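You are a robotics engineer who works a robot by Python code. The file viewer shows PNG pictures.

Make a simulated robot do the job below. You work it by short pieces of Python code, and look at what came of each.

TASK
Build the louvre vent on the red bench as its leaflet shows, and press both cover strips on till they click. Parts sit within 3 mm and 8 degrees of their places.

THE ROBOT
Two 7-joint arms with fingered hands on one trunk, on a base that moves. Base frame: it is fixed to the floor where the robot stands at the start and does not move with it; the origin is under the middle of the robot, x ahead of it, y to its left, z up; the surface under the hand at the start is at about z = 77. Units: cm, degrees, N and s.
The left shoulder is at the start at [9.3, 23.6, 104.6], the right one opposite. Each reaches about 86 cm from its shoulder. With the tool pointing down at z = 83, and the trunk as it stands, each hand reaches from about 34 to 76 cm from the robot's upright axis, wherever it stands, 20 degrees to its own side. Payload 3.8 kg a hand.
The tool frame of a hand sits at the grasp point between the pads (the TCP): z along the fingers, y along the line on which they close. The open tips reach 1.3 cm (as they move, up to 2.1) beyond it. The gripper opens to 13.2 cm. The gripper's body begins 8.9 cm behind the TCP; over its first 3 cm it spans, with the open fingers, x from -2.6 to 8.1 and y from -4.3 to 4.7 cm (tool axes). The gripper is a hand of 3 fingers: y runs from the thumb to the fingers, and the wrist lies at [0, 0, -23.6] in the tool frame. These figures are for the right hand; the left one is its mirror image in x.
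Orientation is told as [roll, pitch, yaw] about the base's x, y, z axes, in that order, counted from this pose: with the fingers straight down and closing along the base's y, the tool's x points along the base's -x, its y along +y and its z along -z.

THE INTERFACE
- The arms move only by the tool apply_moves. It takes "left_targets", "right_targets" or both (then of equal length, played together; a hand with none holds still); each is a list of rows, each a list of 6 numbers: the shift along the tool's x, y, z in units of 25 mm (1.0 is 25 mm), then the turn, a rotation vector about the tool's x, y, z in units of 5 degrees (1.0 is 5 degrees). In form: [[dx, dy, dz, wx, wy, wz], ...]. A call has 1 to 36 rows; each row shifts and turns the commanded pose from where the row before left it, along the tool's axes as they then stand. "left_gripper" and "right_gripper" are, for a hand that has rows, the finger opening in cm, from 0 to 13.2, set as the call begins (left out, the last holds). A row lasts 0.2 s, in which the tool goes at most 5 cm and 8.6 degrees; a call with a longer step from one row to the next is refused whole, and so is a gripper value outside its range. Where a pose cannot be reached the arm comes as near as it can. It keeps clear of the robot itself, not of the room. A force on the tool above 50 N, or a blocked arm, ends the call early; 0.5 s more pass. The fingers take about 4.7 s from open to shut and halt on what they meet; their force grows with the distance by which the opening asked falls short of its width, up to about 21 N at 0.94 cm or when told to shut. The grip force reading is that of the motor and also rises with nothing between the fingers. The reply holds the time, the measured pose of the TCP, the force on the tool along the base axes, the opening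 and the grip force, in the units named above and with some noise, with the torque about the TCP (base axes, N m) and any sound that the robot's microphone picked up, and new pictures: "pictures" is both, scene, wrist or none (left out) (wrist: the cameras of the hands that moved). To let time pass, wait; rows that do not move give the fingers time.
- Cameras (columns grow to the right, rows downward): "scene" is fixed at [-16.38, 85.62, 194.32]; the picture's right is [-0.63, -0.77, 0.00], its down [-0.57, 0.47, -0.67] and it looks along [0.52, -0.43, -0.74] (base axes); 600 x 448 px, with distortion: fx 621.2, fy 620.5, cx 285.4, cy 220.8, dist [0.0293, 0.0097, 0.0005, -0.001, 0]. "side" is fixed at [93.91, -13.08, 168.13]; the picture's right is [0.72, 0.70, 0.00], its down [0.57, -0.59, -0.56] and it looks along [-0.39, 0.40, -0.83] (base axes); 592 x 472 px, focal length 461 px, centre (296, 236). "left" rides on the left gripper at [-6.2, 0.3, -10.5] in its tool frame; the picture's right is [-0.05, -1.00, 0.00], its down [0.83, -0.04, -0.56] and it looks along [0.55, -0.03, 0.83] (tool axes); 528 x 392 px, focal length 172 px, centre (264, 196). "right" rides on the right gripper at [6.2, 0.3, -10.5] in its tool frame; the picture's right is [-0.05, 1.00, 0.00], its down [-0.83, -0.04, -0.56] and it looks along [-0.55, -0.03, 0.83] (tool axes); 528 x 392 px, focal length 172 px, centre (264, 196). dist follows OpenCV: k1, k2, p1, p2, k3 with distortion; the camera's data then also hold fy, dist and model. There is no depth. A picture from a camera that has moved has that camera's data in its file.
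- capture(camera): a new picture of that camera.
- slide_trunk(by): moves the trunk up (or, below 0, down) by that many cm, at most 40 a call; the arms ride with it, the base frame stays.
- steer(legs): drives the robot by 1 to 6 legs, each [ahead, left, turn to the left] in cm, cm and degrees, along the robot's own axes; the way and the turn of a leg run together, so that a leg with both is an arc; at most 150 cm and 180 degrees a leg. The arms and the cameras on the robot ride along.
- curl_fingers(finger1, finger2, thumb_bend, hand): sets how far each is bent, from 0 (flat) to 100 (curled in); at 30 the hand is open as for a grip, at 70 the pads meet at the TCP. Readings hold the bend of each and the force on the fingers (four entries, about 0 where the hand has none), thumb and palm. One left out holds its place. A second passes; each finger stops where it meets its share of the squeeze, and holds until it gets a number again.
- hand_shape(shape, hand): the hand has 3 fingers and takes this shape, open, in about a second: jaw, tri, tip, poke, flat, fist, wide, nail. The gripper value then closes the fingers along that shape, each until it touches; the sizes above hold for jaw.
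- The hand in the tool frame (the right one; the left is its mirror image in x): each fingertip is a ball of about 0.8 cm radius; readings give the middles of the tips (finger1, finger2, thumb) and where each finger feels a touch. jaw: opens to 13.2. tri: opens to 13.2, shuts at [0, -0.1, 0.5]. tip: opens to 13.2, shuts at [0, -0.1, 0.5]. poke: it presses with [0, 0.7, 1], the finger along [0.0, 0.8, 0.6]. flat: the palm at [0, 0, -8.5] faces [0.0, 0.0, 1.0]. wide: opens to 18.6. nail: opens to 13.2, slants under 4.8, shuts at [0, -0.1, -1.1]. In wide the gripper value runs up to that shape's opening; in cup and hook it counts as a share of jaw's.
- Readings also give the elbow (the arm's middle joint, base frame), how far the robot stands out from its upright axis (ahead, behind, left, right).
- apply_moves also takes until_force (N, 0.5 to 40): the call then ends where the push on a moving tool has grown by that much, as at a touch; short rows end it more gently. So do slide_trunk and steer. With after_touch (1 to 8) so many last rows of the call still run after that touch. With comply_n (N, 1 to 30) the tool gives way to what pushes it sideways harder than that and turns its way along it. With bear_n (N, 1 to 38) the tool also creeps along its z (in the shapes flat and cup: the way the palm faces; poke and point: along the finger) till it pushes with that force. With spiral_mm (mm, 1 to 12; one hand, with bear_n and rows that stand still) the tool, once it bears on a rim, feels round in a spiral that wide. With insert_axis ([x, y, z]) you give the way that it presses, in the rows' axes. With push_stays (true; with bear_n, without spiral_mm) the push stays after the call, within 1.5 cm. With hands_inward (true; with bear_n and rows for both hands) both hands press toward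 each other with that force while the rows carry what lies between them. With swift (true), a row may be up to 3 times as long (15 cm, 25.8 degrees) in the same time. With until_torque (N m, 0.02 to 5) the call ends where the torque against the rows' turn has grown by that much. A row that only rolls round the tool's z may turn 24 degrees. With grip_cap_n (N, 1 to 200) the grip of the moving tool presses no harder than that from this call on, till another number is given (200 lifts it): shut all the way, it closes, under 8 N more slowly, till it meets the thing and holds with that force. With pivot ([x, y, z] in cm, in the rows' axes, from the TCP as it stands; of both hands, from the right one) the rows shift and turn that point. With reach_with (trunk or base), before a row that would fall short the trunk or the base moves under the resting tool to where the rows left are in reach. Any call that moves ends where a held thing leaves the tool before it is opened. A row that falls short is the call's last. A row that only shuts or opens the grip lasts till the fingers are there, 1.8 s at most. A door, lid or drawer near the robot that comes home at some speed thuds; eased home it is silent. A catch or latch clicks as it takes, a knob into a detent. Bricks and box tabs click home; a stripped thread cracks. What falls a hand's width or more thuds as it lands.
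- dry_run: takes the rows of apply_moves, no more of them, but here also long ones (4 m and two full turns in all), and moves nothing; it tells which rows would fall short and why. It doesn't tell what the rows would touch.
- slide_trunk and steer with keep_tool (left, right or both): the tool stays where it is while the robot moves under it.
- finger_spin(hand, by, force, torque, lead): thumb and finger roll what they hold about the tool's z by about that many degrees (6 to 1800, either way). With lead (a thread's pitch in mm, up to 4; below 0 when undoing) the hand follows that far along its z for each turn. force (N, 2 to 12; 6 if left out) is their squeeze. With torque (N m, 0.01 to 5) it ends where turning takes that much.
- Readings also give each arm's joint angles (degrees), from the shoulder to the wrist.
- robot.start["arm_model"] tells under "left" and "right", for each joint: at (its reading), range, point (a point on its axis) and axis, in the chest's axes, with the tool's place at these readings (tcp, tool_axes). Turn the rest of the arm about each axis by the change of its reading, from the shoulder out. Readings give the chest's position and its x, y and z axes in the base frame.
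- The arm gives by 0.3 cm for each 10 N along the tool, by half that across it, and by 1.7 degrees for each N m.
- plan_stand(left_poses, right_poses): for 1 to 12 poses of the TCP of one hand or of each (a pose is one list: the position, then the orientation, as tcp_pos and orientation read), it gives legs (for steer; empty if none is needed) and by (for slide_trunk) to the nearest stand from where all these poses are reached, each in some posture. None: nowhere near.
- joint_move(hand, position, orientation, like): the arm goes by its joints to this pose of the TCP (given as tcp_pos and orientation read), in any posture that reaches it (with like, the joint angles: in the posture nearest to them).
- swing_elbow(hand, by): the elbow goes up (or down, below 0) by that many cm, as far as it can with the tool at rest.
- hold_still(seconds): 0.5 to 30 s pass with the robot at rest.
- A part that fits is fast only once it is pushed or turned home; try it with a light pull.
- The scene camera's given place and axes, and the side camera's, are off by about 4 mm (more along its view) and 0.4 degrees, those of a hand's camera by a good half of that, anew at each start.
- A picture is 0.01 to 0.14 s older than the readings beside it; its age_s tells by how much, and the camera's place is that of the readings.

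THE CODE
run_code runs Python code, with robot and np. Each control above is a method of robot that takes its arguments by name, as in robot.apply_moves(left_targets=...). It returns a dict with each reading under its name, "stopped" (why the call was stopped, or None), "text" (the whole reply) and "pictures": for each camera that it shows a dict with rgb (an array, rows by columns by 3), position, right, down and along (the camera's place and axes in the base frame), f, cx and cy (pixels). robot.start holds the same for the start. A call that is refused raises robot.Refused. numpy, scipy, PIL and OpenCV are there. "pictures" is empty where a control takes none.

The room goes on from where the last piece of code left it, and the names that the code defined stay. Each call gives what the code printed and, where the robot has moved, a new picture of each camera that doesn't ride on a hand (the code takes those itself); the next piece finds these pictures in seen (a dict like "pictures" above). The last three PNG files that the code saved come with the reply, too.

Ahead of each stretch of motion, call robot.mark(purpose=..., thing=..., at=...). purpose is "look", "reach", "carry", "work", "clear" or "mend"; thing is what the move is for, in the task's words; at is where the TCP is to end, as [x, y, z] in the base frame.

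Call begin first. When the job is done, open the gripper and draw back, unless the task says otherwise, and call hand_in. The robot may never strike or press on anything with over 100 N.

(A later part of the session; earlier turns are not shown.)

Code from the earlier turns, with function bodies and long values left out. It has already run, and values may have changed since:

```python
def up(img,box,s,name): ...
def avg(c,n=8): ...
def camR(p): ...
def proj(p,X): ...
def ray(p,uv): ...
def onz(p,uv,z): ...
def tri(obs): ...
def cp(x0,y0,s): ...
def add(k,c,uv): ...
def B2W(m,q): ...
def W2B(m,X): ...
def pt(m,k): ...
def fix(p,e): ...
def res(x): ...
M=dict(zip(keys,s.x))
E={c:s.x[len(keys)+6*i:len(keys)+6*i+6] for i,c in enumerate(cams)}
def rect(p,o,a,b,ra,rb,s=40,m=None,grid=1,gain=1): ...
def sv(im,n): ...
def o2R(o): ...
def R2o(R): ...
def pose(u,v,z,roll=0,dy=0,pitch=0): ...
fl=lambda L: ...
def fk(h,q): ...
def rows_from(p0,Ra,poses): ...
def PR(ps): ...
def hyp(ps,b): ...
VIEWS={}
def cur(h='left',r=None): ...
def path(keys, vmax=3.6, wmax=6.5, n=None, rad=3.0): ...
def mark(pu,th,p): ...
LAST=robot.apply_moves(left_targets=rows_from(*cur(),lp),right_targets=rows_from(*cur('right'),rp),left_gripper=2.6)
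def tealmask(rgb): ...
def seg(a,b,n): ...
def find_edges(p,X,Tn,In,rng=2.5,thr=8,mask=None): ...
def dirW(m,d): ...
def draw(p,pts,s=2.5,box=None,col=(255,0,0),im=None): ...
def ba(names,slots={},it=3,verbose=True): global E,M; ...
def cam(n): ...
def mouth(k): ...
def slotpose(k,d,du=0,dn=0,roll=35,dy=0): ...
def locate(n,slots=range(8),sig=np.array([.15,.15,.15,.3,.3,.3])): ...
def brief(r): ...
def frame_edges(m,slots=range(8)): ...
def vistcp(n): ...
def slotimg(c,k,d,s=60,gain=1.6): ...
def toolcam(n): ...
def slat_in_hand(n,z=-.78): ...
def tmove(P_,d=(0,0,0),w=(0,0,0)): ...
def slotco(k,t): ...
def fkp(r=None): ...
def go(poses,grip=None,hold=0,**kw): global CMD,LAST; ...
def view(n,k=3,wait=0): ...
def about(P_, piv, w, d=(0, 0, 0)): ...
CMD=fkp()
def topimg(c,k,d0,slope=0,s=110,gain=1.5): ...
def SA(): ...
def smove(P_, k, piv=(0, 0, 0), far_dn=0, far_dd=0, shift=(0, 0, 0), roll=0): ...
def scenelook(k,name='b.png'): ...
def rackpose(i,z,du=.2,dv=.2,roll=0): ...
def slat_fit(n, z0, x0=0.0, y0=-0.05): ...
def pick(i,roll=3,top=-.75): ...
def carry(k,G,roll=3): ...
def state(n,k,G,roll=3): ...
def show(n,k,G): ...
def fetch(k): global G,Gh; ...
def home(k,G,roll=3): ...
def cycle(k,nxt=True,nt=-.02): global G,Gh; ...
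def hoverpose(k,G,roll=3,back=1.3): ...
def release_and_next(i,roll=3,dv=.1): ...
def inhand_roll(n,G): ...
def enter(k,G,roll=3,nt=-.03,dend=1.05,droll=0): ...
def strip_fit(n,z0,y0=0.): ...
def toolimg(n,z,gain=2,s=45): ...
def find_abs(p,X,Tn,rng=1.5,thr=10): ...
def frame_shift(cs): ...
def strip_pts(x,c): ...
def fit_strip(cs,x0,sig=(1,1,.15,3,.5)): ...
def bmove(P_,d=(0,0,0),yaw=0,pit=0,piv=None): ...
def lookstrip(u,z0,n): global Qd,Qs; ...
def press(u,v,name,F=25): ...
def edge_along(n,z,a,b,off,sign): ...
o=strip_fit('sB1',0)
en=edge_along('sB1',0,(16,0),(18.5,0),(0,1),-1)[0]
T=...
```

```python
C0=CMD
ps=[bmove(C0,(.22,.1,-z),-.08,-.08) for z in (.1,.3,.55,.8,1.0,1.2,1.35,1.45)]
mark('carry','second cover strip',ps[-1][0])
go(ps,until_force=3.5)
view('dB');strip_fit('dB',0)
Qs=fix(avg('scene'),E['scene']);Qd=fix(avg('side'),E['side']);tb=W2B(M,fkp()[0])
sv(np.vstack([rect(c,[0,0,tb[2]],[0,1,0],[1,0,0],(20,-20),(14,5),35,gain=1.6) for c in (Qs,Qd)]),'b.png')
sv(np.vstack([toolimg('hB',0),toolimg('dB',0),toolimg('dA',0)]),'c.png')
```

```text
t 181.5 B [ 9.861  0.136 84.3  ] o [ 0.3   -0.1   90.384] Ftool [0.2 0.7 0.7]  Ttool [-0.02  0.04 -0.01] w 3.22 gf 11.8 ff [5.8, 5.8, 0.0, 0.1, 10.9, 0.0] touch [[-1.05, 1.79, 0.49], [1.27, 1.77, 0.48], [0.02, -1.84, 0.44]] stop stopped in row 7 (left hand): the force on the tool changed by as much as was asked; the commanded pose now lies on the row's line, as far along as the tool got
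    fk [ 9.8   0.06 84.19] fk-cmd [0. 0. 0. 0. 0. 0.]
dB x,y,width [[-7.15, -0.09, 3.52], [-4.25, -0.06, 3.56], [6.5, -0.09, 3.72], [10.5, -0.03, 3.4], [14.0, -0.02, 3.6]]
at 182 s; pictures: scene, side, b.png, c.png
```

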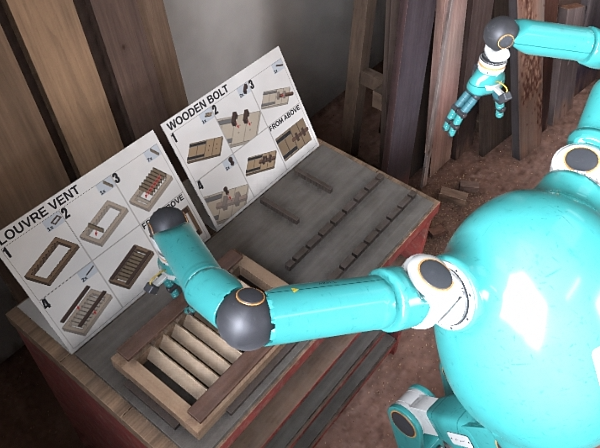

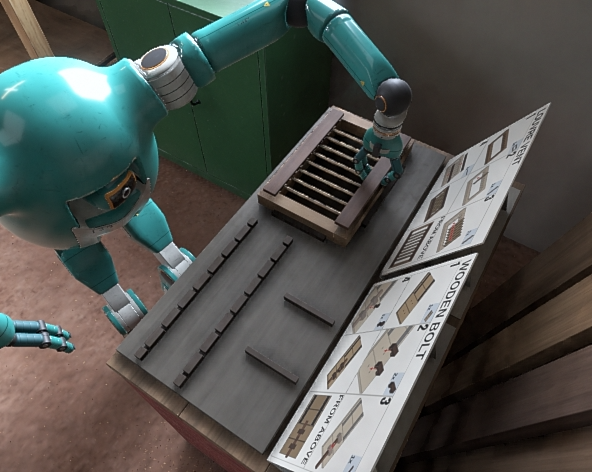

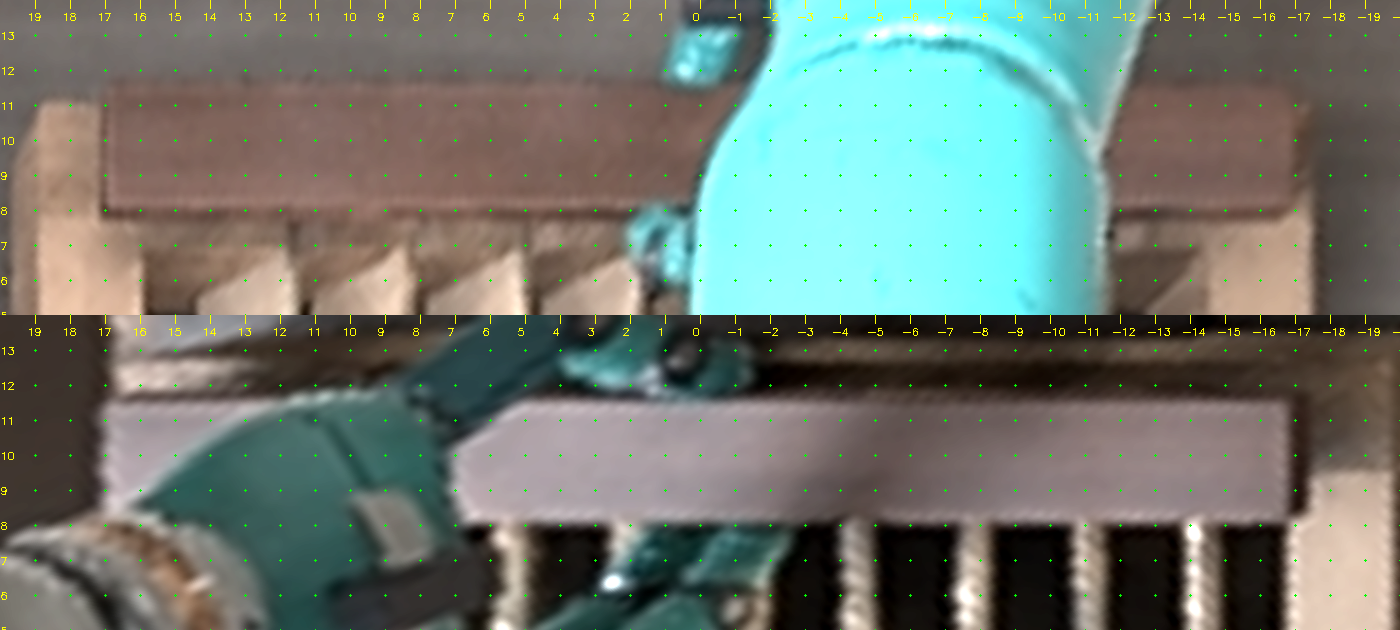

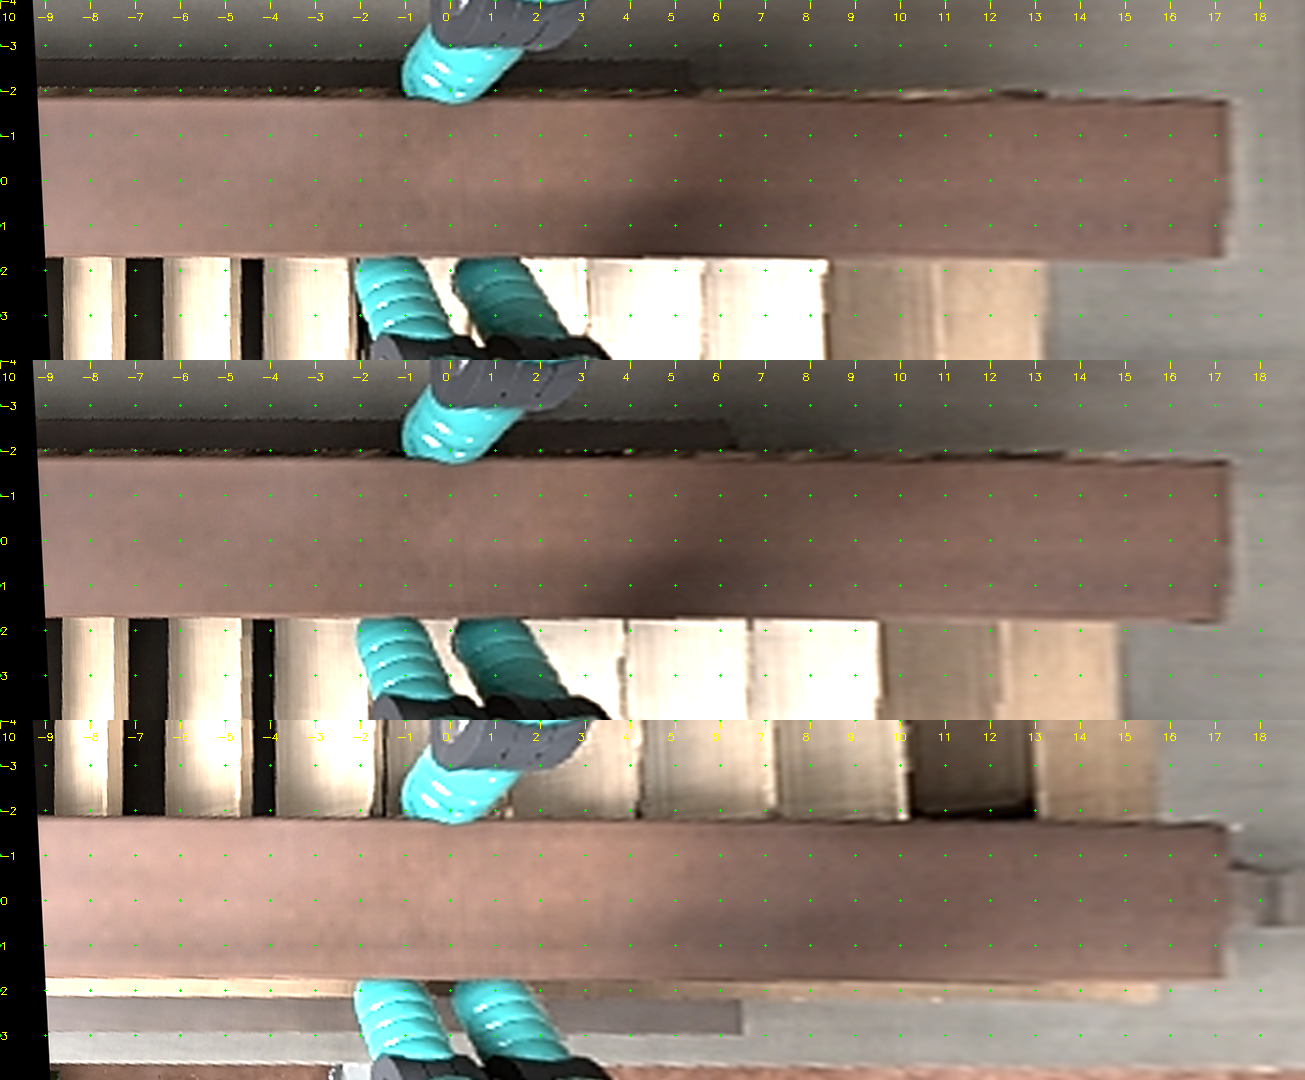

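```python
x0=[9.83,.06,84.2,0,0];xs_,ob=fit_strip([Qs,Qd],x0);fit_strip([Qs],x0,(1,1,.01,3,.01));fit_strip([Qd],x0,(1,1,.01,3,.01))
print('frame now',frame_shift([Qs]),frame_shift([Qd]))
for n,y in (('hA',-3),('dA',-3),('oA',-3),('hB',3),('dB',3)):
    Hf=fkp(VIEWS[n][1])[0][2]+10.5-82.3
    r_=[]
    for yy in (y,y*3):
        e1=edge_along(n,0,(-7.5,yy),(-6.8,yy),(0,.8),-1)[0];r_.append(-6.213+(e1+6.213)*(Hf+.35)/10.5)
    print(n,'slat edge x at y=0',round(r_[0]-(r_[1]-r_[0])/2,3),'slope deg',round(np.degrees((r_[1]-r_[0])/(2*y)),2))
sv(np.vstack([rect(toolcam(n),[0,0,0],[1,0,0],[0,.25,0],(-9,18),(-11,-5),50,m=dict(cx=0,cy=0,yaw=0),gain=3.5) for n in ('hB','dB')]+[rect(toolcam(n),[0,0,0],[1,0,0],[0,.25,0],(-9,18),(5,11),50,m=dict(cx=0,cy=0,yaw=0),gain=1.6) for n in ('dB','dA')]),'a.png')
```

```text
strip u,v,ztop,yaw,pitch [ 9.821  0.048 84.241 -0.048  0.125] sd [0.02  0.021 0.029 0.111 0.117] [np.int64(59), np.int64(49)]
strip u,v,ztop,yaw,pitch [ 9.848  0.027 84.2   -0.061  0.   ] sd [0.025 0.027 0.01  0.136 0.01 ] [np.int64(58)]
strip u,v,ztop,yaw,pitch [ 9.828  0.078 84.2   -0.27   0.001] sd [0.033 0.041 0.01  0.181 0.01 ] [np.int64(57)]
frame now [-0.021 -0.076  0.   ] [ 0.014 -0.009  0.03 ]
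hA slat edge x at y=0 -7.547 slope deg -0.39
dA slat edge x at y=0 -7.478 slope deg -0.35
oA slat edge x at y=0 -7.482 slope deg -0.35
hB slat edge x at y=0 -7.514 slope deg -0.3
dB slat edge x at y=0 -7.346 slope deg -0.24
at 182 s; pictures: a.png
```

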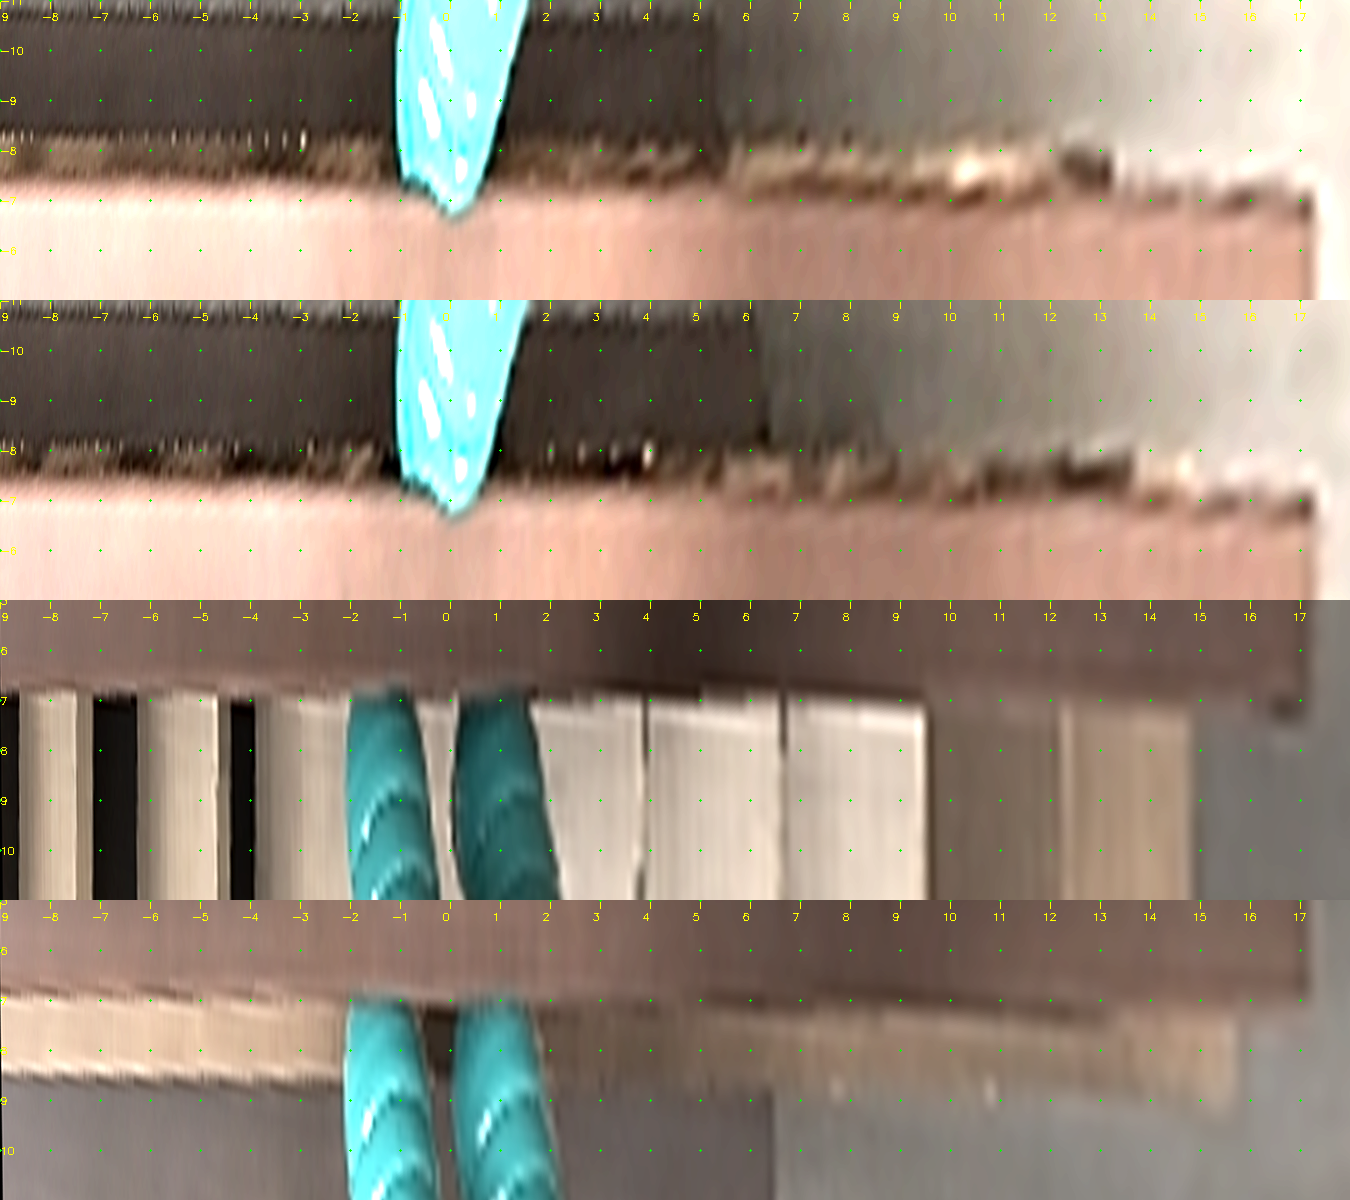

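```python
C0=CMD
ps=[bmove(C0,(-.02,-.12,-z)) for z in (-.02,.08,.2,.35,.48)]
mark('carry','second cover strip',ps[-1][0])
go(ps,until_force=3.5)
view('dB2')
Qs=fix(avg('scene'),E['scene']);Qd=fix(avg('side'),E['side']);tb=W2B(M,fkp()[0])
sv(np.vstack([rect(c,[0,0,tb[2]],[0,1,0],[1,0,0],(20,-20),(14,5),35,gain=1.6) for c in (Qs,Qd)]),'b.png')
sv(np.vstack([toolimg('dB',0),toolimg('dB2',0)]),'c.png')
```

```text
t 182.9 B [ 9.731 -0.    83.74 ] o [ 0.3   -0.2   90.384] Ftool [ 0.1  0.8 -0.1]  Ttool [-0.04 -0.02  0.  ] w 3.22 gf 12.3 ff [6.1, 5.8, 0.0, 0.0, 10.8, 0.0] touch [[-1.17, 1.82, 0.51], [1.17, 1.78, 0.52], [0.0, -1.75, 0.35]] stop None
    fk [ 9.83 -0.17 83.74] fk-cmd [ 0.05 -0.11  0.03  0.14  0.07  0.04]
at 183 s; pictures: scene, side, b.png, c.png
```

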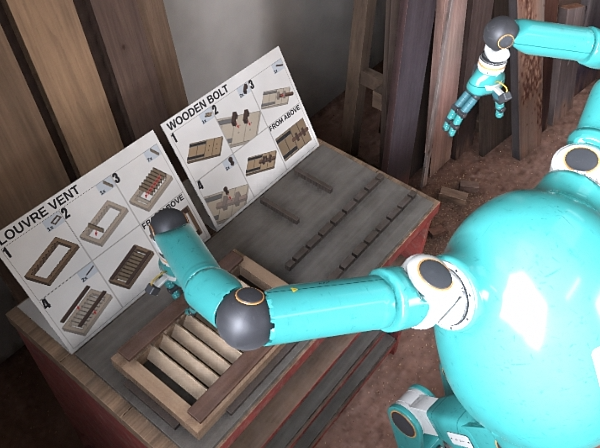

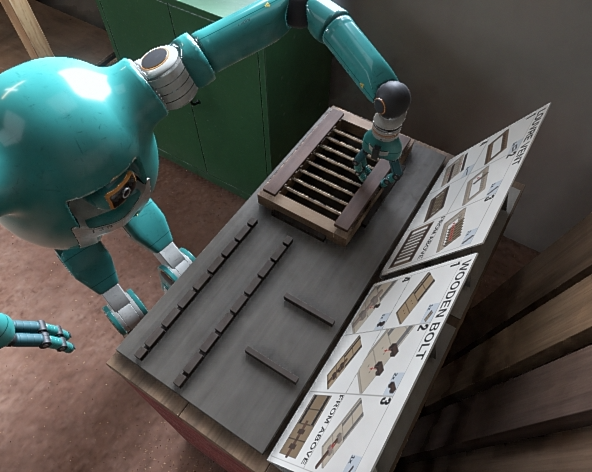

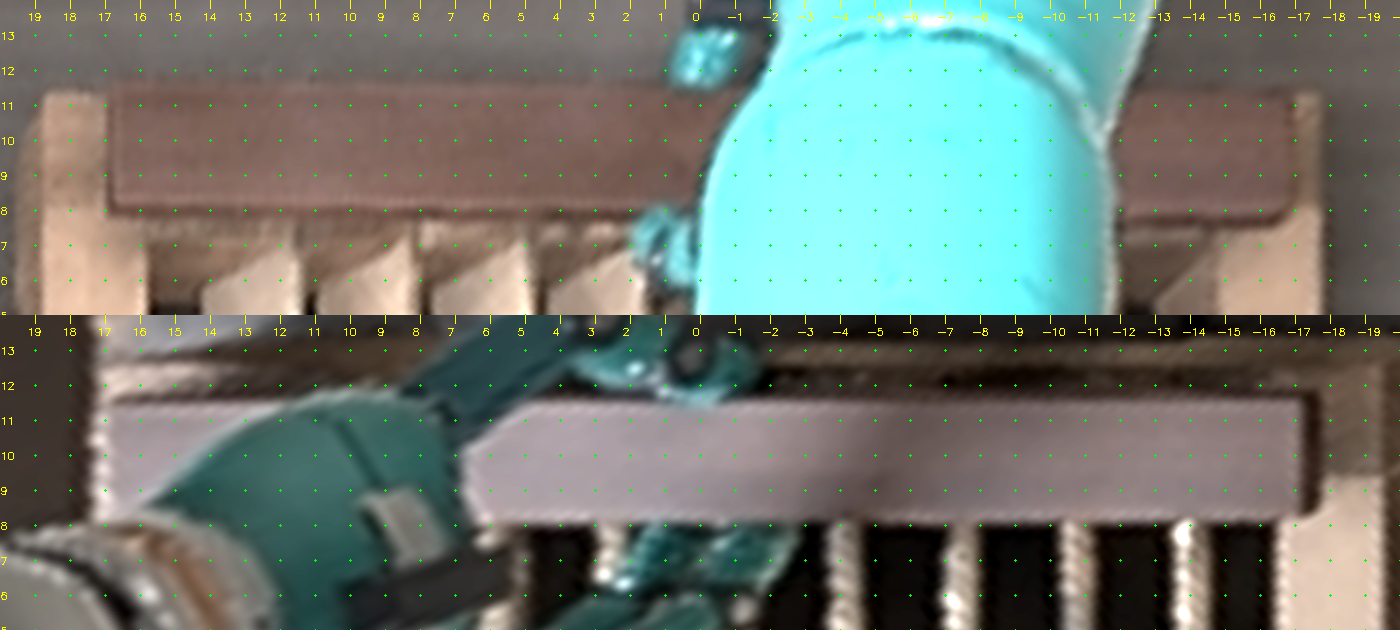

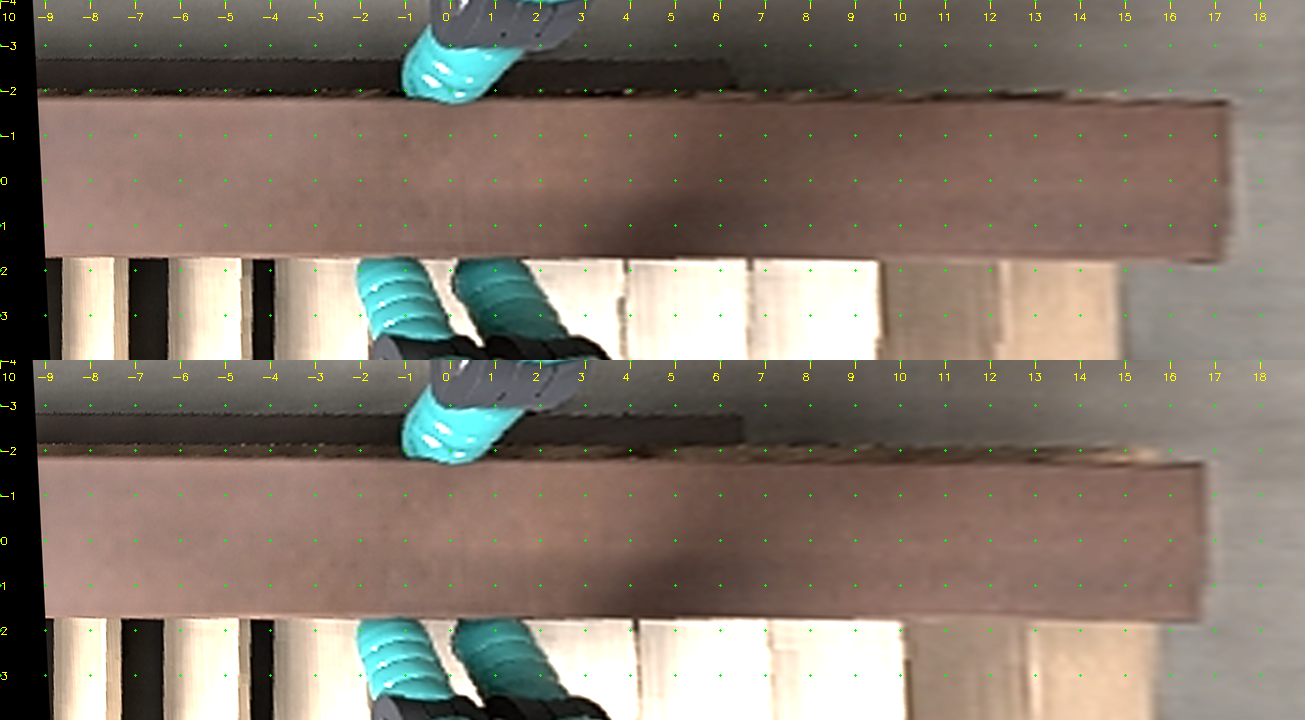

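```python
C0=CMD
mark('clear','second cover strip',C0[0]+[0,0,2.2])
go([bmove(C0,(0,.04,.02))],grip=4.4)
view('oB')
sv(np.vstack([toolimg('oA',0),toolimg('oB',0)]),'c.png');strip_fit('oB',.4)
Qs=fix(avg('scene'),E['scene']);Qd=fix(avg('side'),E['side']);QoB=(Qs,Qd)
sv(np.vstack([rect(c,[0,0,83.3],[0,1,0],[1,0,0],(20,-20),(14,5),35,gain=1.6) for c in (Qs,Qd)]),'b.png')
fit_strip([Qs,Qd],[9.82,-.06,83.3,0,0],(1,1,.3,3,1.5));
```

```text
t 184.1 B [ 9.736 -0.022 83.79 ] o [ 0.2   -0.1   90.384] Ftool [ 0.3  0.3 -0.2]  Ttool [ 0.04  0.03 -0.02] w 4.28 gf 0.0 ff [0.0, 0.1, 0.0, 0.0, 0.0, 0.1] touch None stop None
    fk [ 9.83 -0.18 83.74] fk-cmd [ 0.05 -0.16  0.01  0.14  0.07  0.03]
oB x,y,width [[-7.15, -0.025, 3.53], [-4.25, -0.08, 3.38], [6.5, 0.04, 3.46], [10.5, 0.05, 3.48], [14.0, 0.1, 3.54]]
strip u,v,ztop,yaw,pitch [ 9.692 -0.072 83.412 -0.217 -0.109] sd [0.024 0.029 0.041 0.123 0.169] [np.int64(67), np.int64(60)]
at 184 s; pictures: scene, side, c.png, b.png
```

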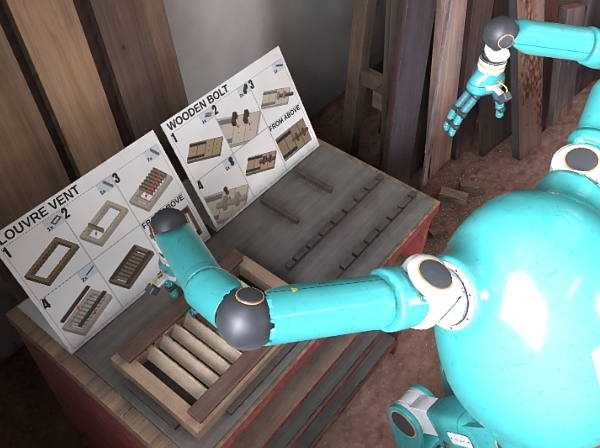

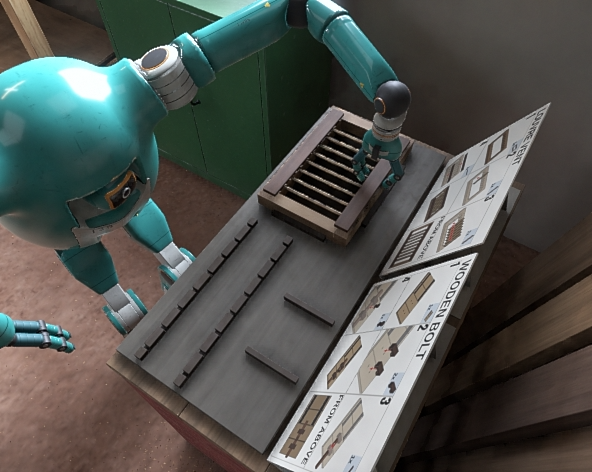

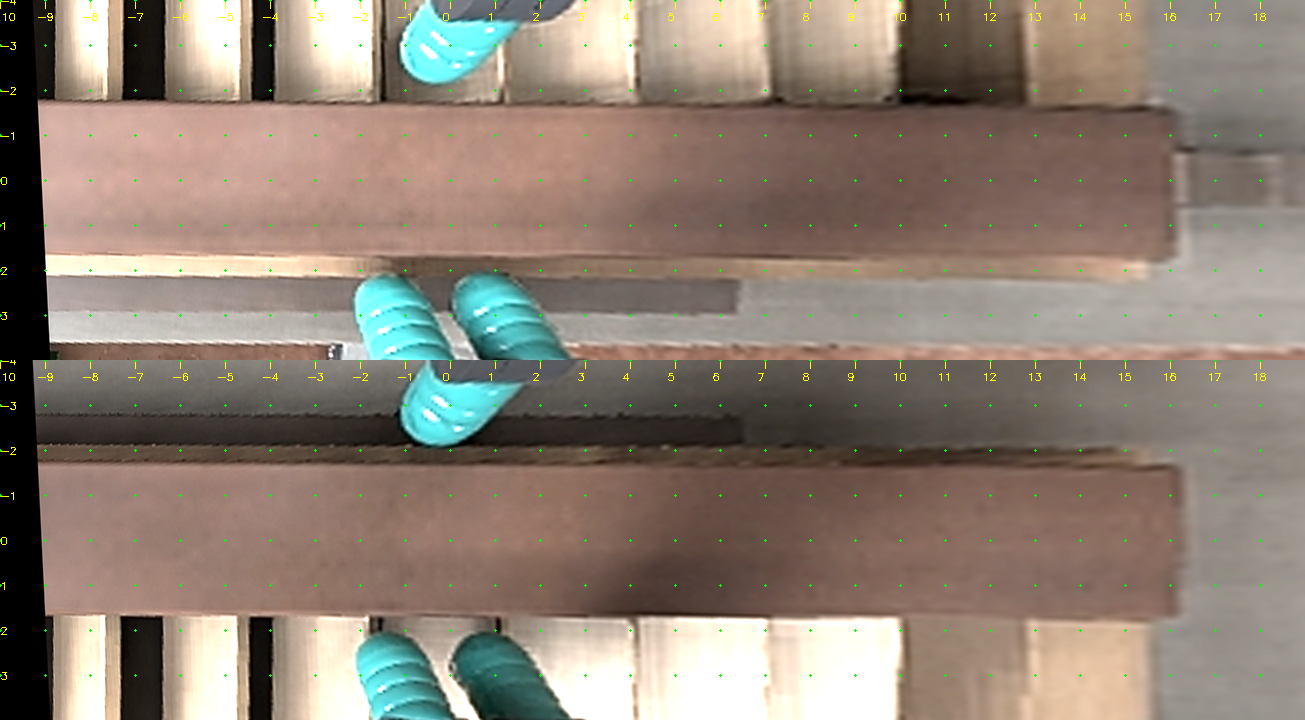

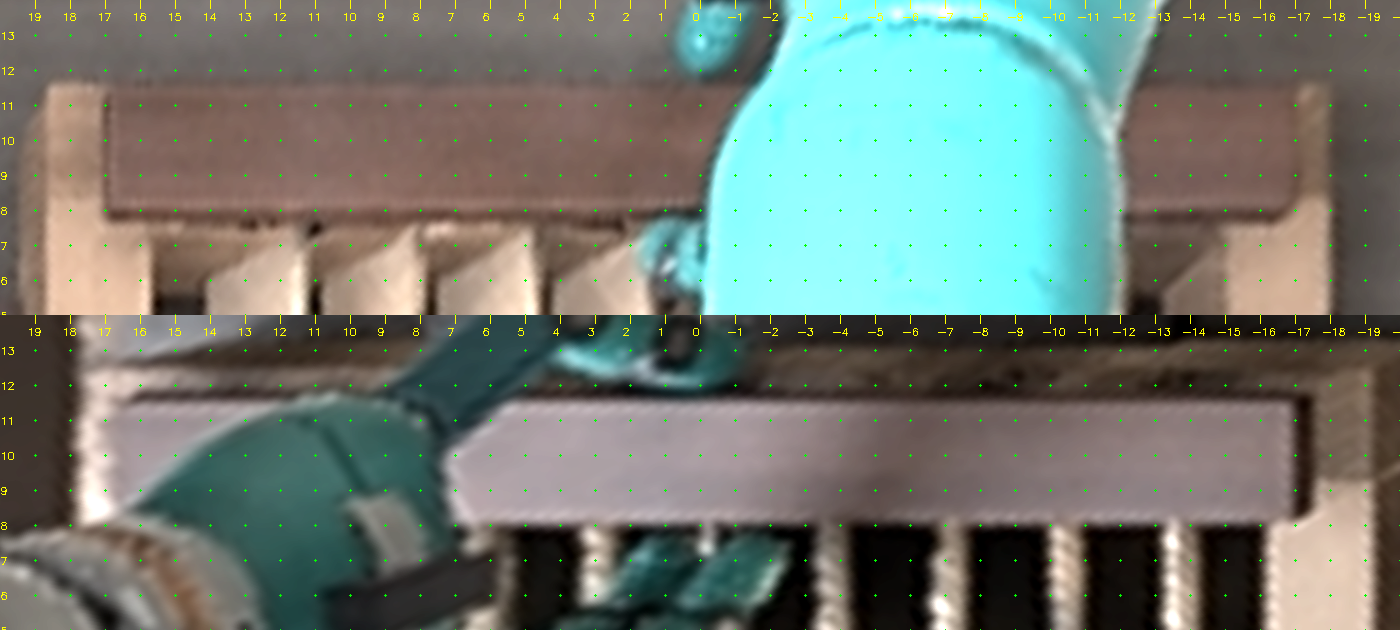

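```python
C0=CMD
go([bmove(C0,(0,v,z)) for v,z in [(0,.6),(.1,1.5),(.6,2.2)]])
press(9.8,11.95,'second cover strip',F=28)
view('pB1');sv(draw(VIEWS['pB1'][0],[],2),'a.png')
QpB1=(fix(avg('scene'),E['scene']),fix(avg('side'),E['side']))
sv(np.vstack([rect(c,[0,0,83.05],[0,1,0],[1,0,0],(20,-20),(13,6),35,gain=1.6) for c in (QoB[0],QpB1[0],QoB[1],QpB1[1])]),'b.png')
sv(np.hstack([draw(VIEWS[n][0],[],10,(230,310,290,345)) for n in ('pA1','pB1')]),'c.png')
```

```text
t 185.0 B [ 9.868  0.472 85.7  ] o [ 0.2   -0.1   90.384] Ftool [-0.2  0.2 -0.4]  Ttool [-0.    0.02  0.02] w 4.29 gf 0.1 ff [0.0, 0.0, 0.0, 0.0, 0.0, 0.1] touch None stop None
    fk [ 9.83  0.4  85.84] fk-cmd [ 0.05 -0.18 -0.09  0.24  0.14  0.09]
t 187.1 B [ 9.789 11.908 85.28 ] o [ 0.     0.4   89.684] Ftool [ 0.9 -0.4 -0.6]  Ttool [ 0.02  0.01 -0.01] w 0.64 gf 0.0 ff [0.0, 0.1, 0.1, 0.0, 0.0, 0.0] touch None stop None
    fk [ 9.83 11.87 85.22] fk-cmd [ 0.03 -0.08  0.02 -0.    0.39  0.16]
t 189.9 B [ 9.95  11.997 84.8  ] o [-0.7    0.3   89.784] Ftool [-1.1  1.6 -6.8]  Ttool [-0.01 -0.04  0.02] w 0.55 gf 0.0 ff [1.1, 2.8, 0.0, 0.0, 3.0, 0.1] touch [[-1.29, 1.05, 1.51], [1.12, 0.99, 1.52], [-0.12, -1.55, 1.48]] stop stopped in row 11 (left hand): the force on the tool changed by as much as was asked; the commanded pose now lies on the row's line, as far along as the tool got
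    heard snap
    fk [ 9.92 11.91 84.67] fk-cmd [0. 0. 0. 0. 0. 0.]
[] [[-1.19, 1.11, 0.56], [1.17, 1.14, 0.59], [-0.02, -1.27, 0.5]]
at 190 s; pictures: scene, side, a.png, b.png, c.png
```

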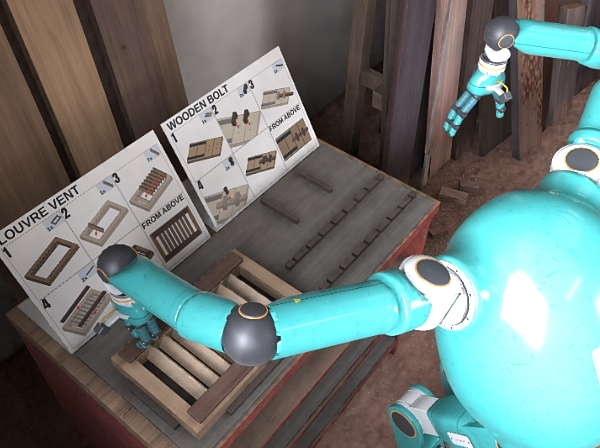

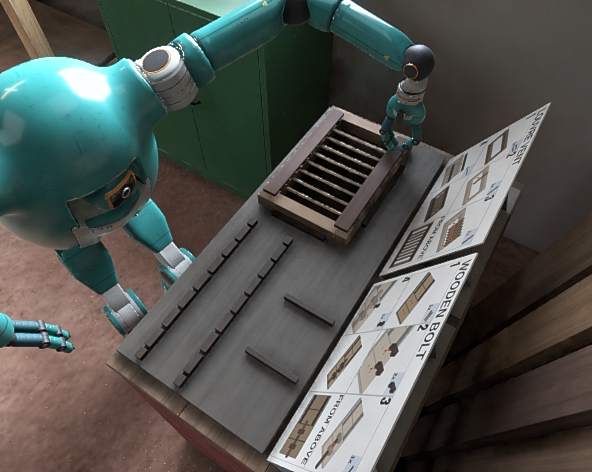

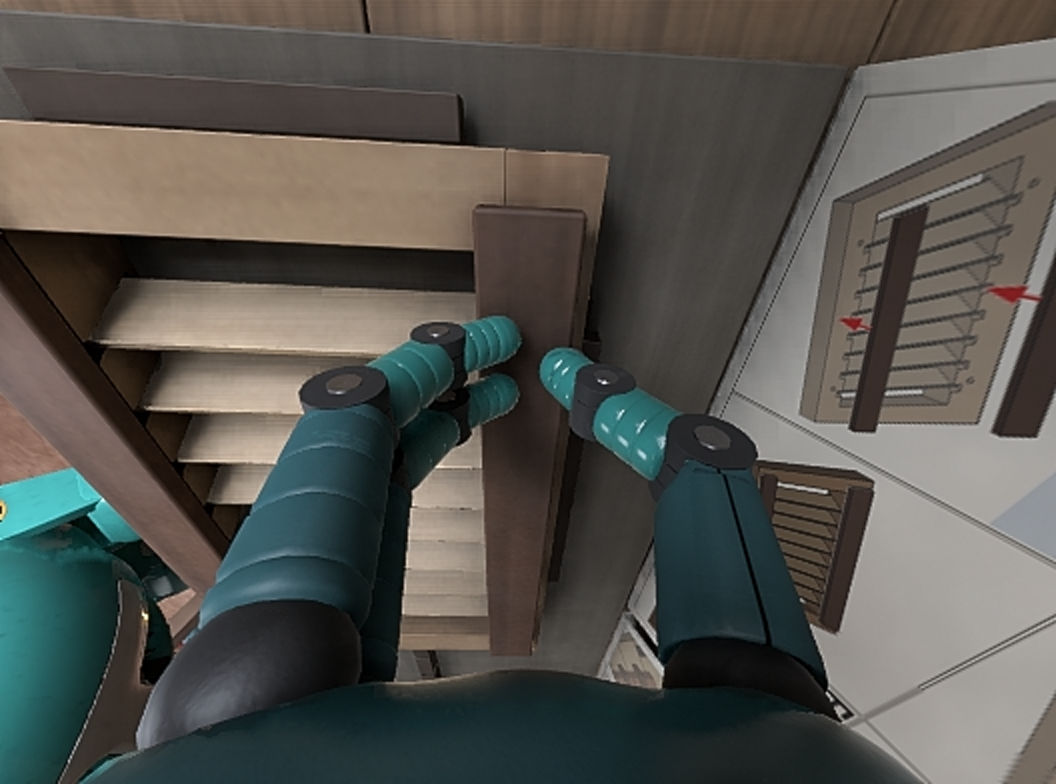

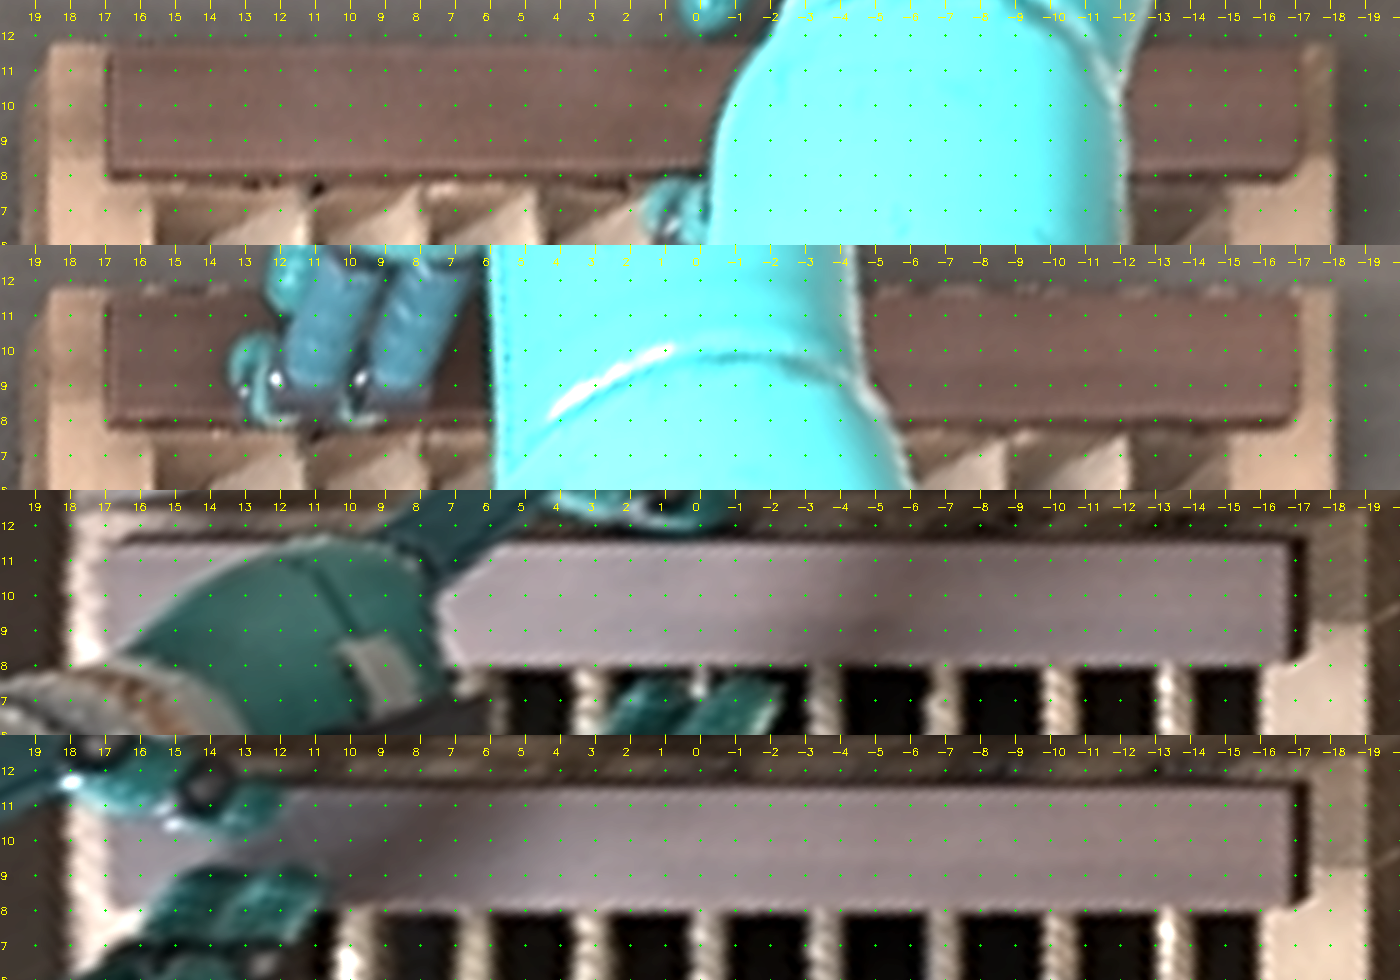

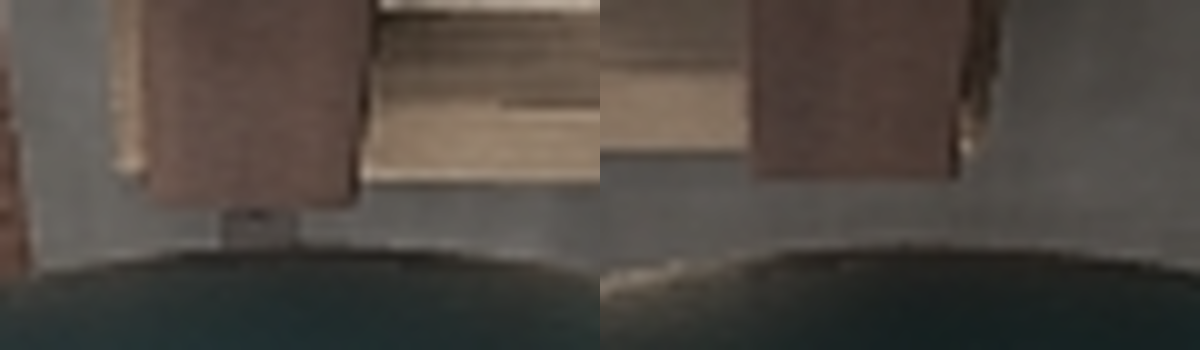

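```python
press(9.8,-12.1,'second cover strip',F=28)
view('pB2');sv(draw(VIEWS['pB2'][0],[],2),'a.png')
sv(np.vstack([toolimg(n,1.3) for n in ('pA3','pB2')]),'c.png')
for n in ('pA3','pB2'):
    se=edge_along(n,1.3,(4.3,.1),(5.1,.1),(0,1.2),1)[0];fe=edge_along(n,1.3,(se+.25,.5),(se+1.2,.5),(0,1),-1)[0];print(n,'strip end',se,'frame end',fe,fe-se)
sv(np.vstack([rect(fix(VIEWS[n][0],E['left']),[-8,0,0],[0,1,0],[0,0,1],(18,-18),(84.5,80),38,gain=2) for n in ('pB1','oB','pB2')]),'b.png')
```

```text
t 192.3 B [  9.758 -12.089  84.81 ] o [ 0.5   -0.    89.984] Ftool [0.6 0.2 0.2]  Ttool [-0.01  0.02  0.02] w 0.65 gf 0.0 ff [0.1, 0.1, 0.0, 0.0, 0.1, 0.0] touch None stop None
    fk [  9.81 -12.11  84.96] fk-cmd [ 0.01 -0.01 -0.24 -0.41  0.07  0.1 ]
t 195.0 B [  9.956 -12.119  84.57 ] o [ 0.4    0.1   89.884] Ftool [ 0.6 -0.2 -0.5]  Ttool [-0.02  0.03  0.01] w 0.61 gf 4.9 ff [0.2, 0.4, 0.1, 0.0, 0.1, 0.0] touch [None, [1.1, 0.65, 1.28], None] stop stopped in row 11 (left hand): the force on the tool changed by as much as was asked; the commanded pose now lies on the row's line, as far along as the tool got
    fk [  9.89 -12.12  84.51] fk-cmd [0. 0. 0. 0. 0. 0.]
[] [[-1.21, 0.8, 0.45], [1.25, 0.93, 0.44], [-0.07, -0.8, 0.26]]
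pA3 strip end 4.756 frame end 5.32425 0.5682499999999999
pB2 strip end 4.904 frame end 5.439 0.5350000000000001
at 195 s; pictures: scene, side, a.png, c.png, b.png
```

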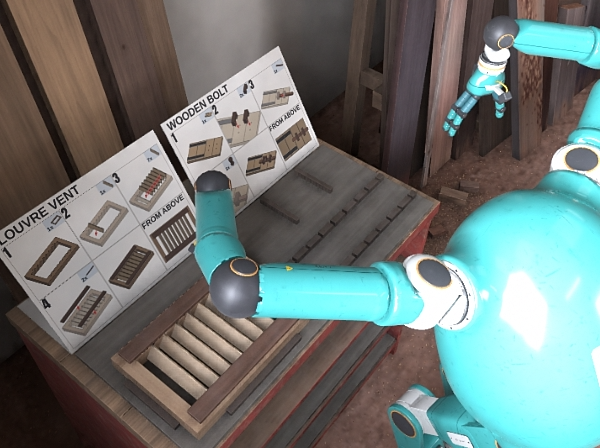

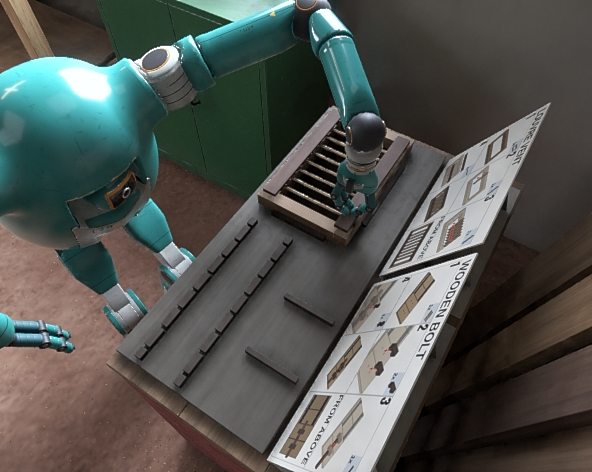

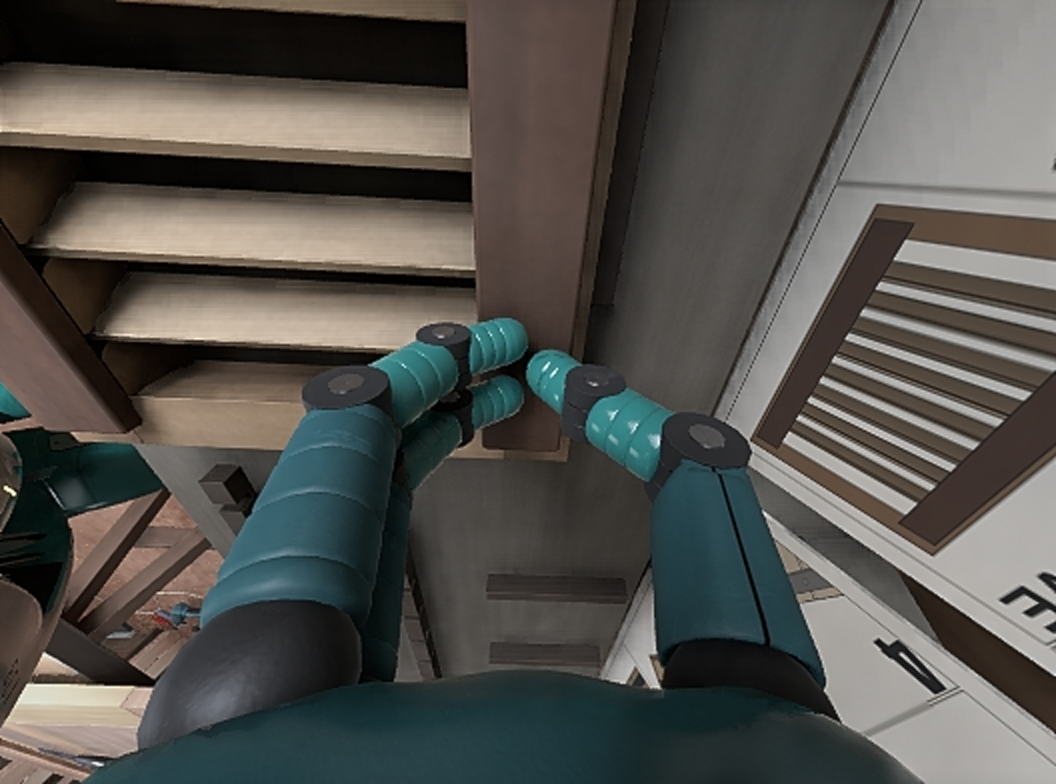

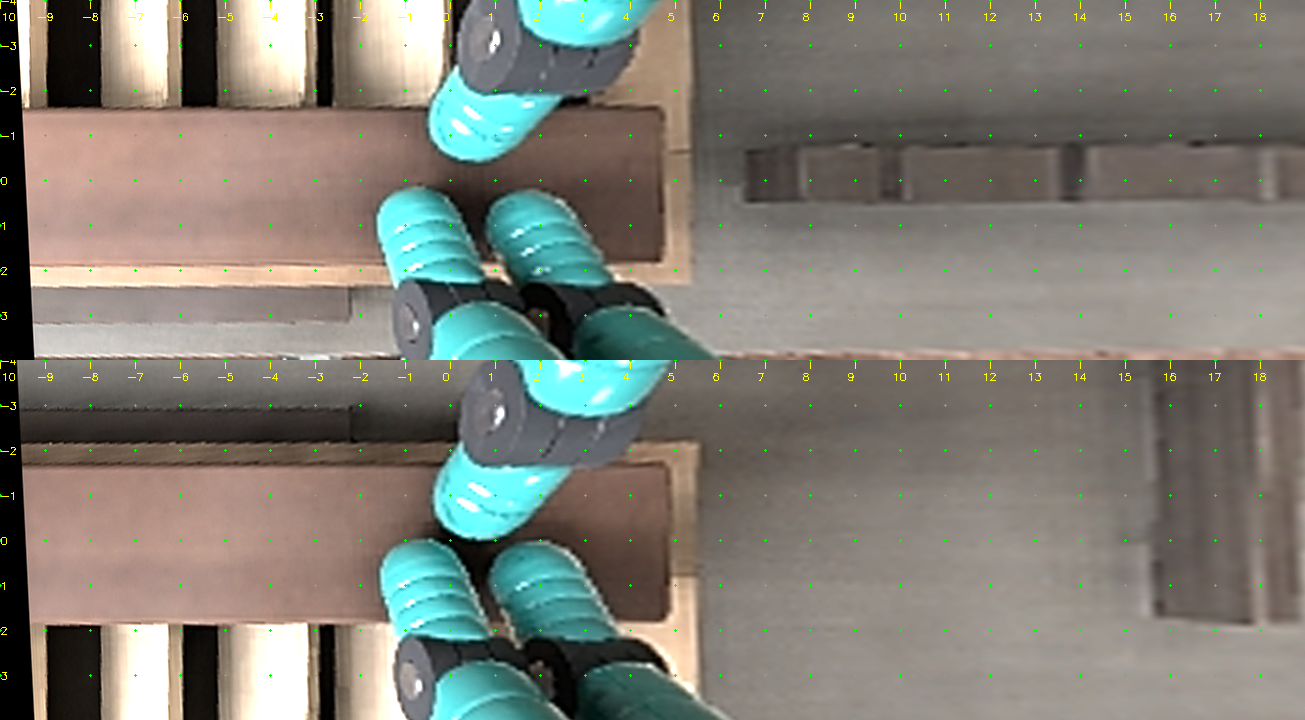

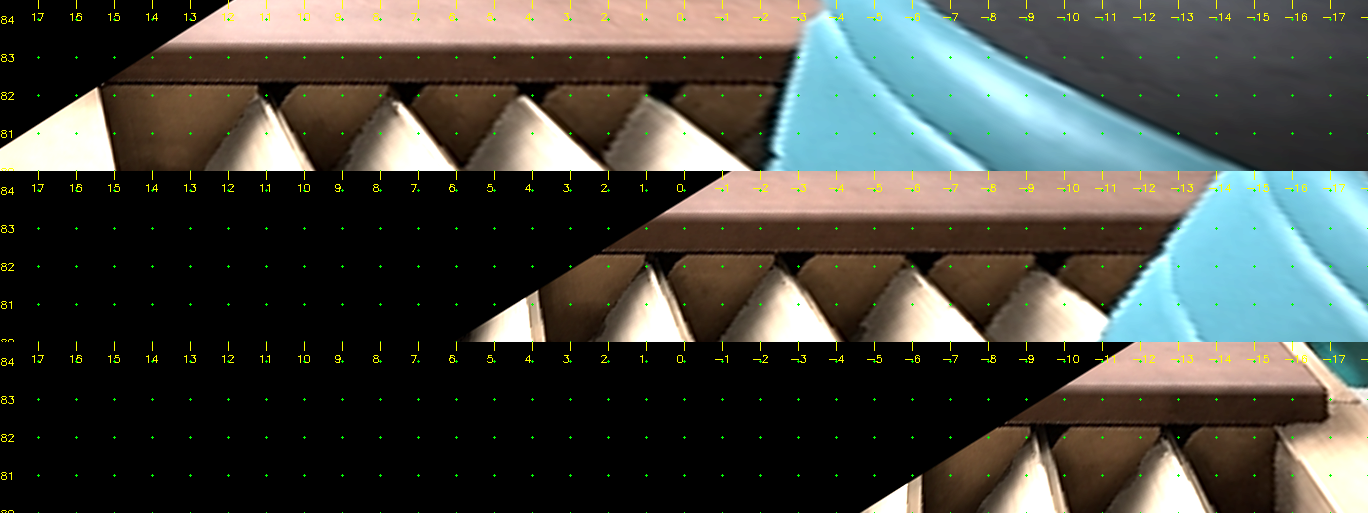

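```python
C0=CMD;T=PR(pose(1,-30,97,0,75))
ps=[bmove(C0,(0,0,.8))]+path([bmove(C0,(0,0,.8)),bmove(C0,(0,0,6)),T],n=14)
tx=robot.dry_run(left_targets=rows_from(*CMD,ps))['text'];print(tx);assert tx.startswith('every')
mark('clear','louvre vent',T[0])
go(ps,grip=13.2,grip_cap_n=200)
Qs=fix(avg('scene'),E['scene']);Qd=fix(avg('side'),E['side'])
print('frame',frame_shift([Qs]),frame_shift([Qd]))
sv(draw(Qs,[],5,(95,235,330,448)),'a.png');sv(draw(Qd,[],6,(245,95,425,255)),'b.png')
```

```text
every row is in reach
left fingertips at the last pose, as now bent (base frame): [[52.9, 23.8, 96.5], [52.7, 21.4, 96.5], [54.4, 22.5, 96.7]]
t 198.4 B [  0.886 -30.09   96.93 ] o [ 0.2   -0.3   75.384] Ftool [-0.9  0.1 -0.4]  Ttool [ 0.03 -0.    0.03] w 13.09 gf 0.1 ff [0.0, 0.1, 0.1, 0.0, 0.0, 0.1] touch None stop None
    fk [  0.86 -30.19  96.99] fk-cmd [-0.14 -0.19 -0.01 -0.26 -0.2  -0.41]
frame [-0.013 -0.073 -0.034] [-0.01  -0.042 -0.025]
at 198 s; pictures: scene, side, a.png, b.png
```

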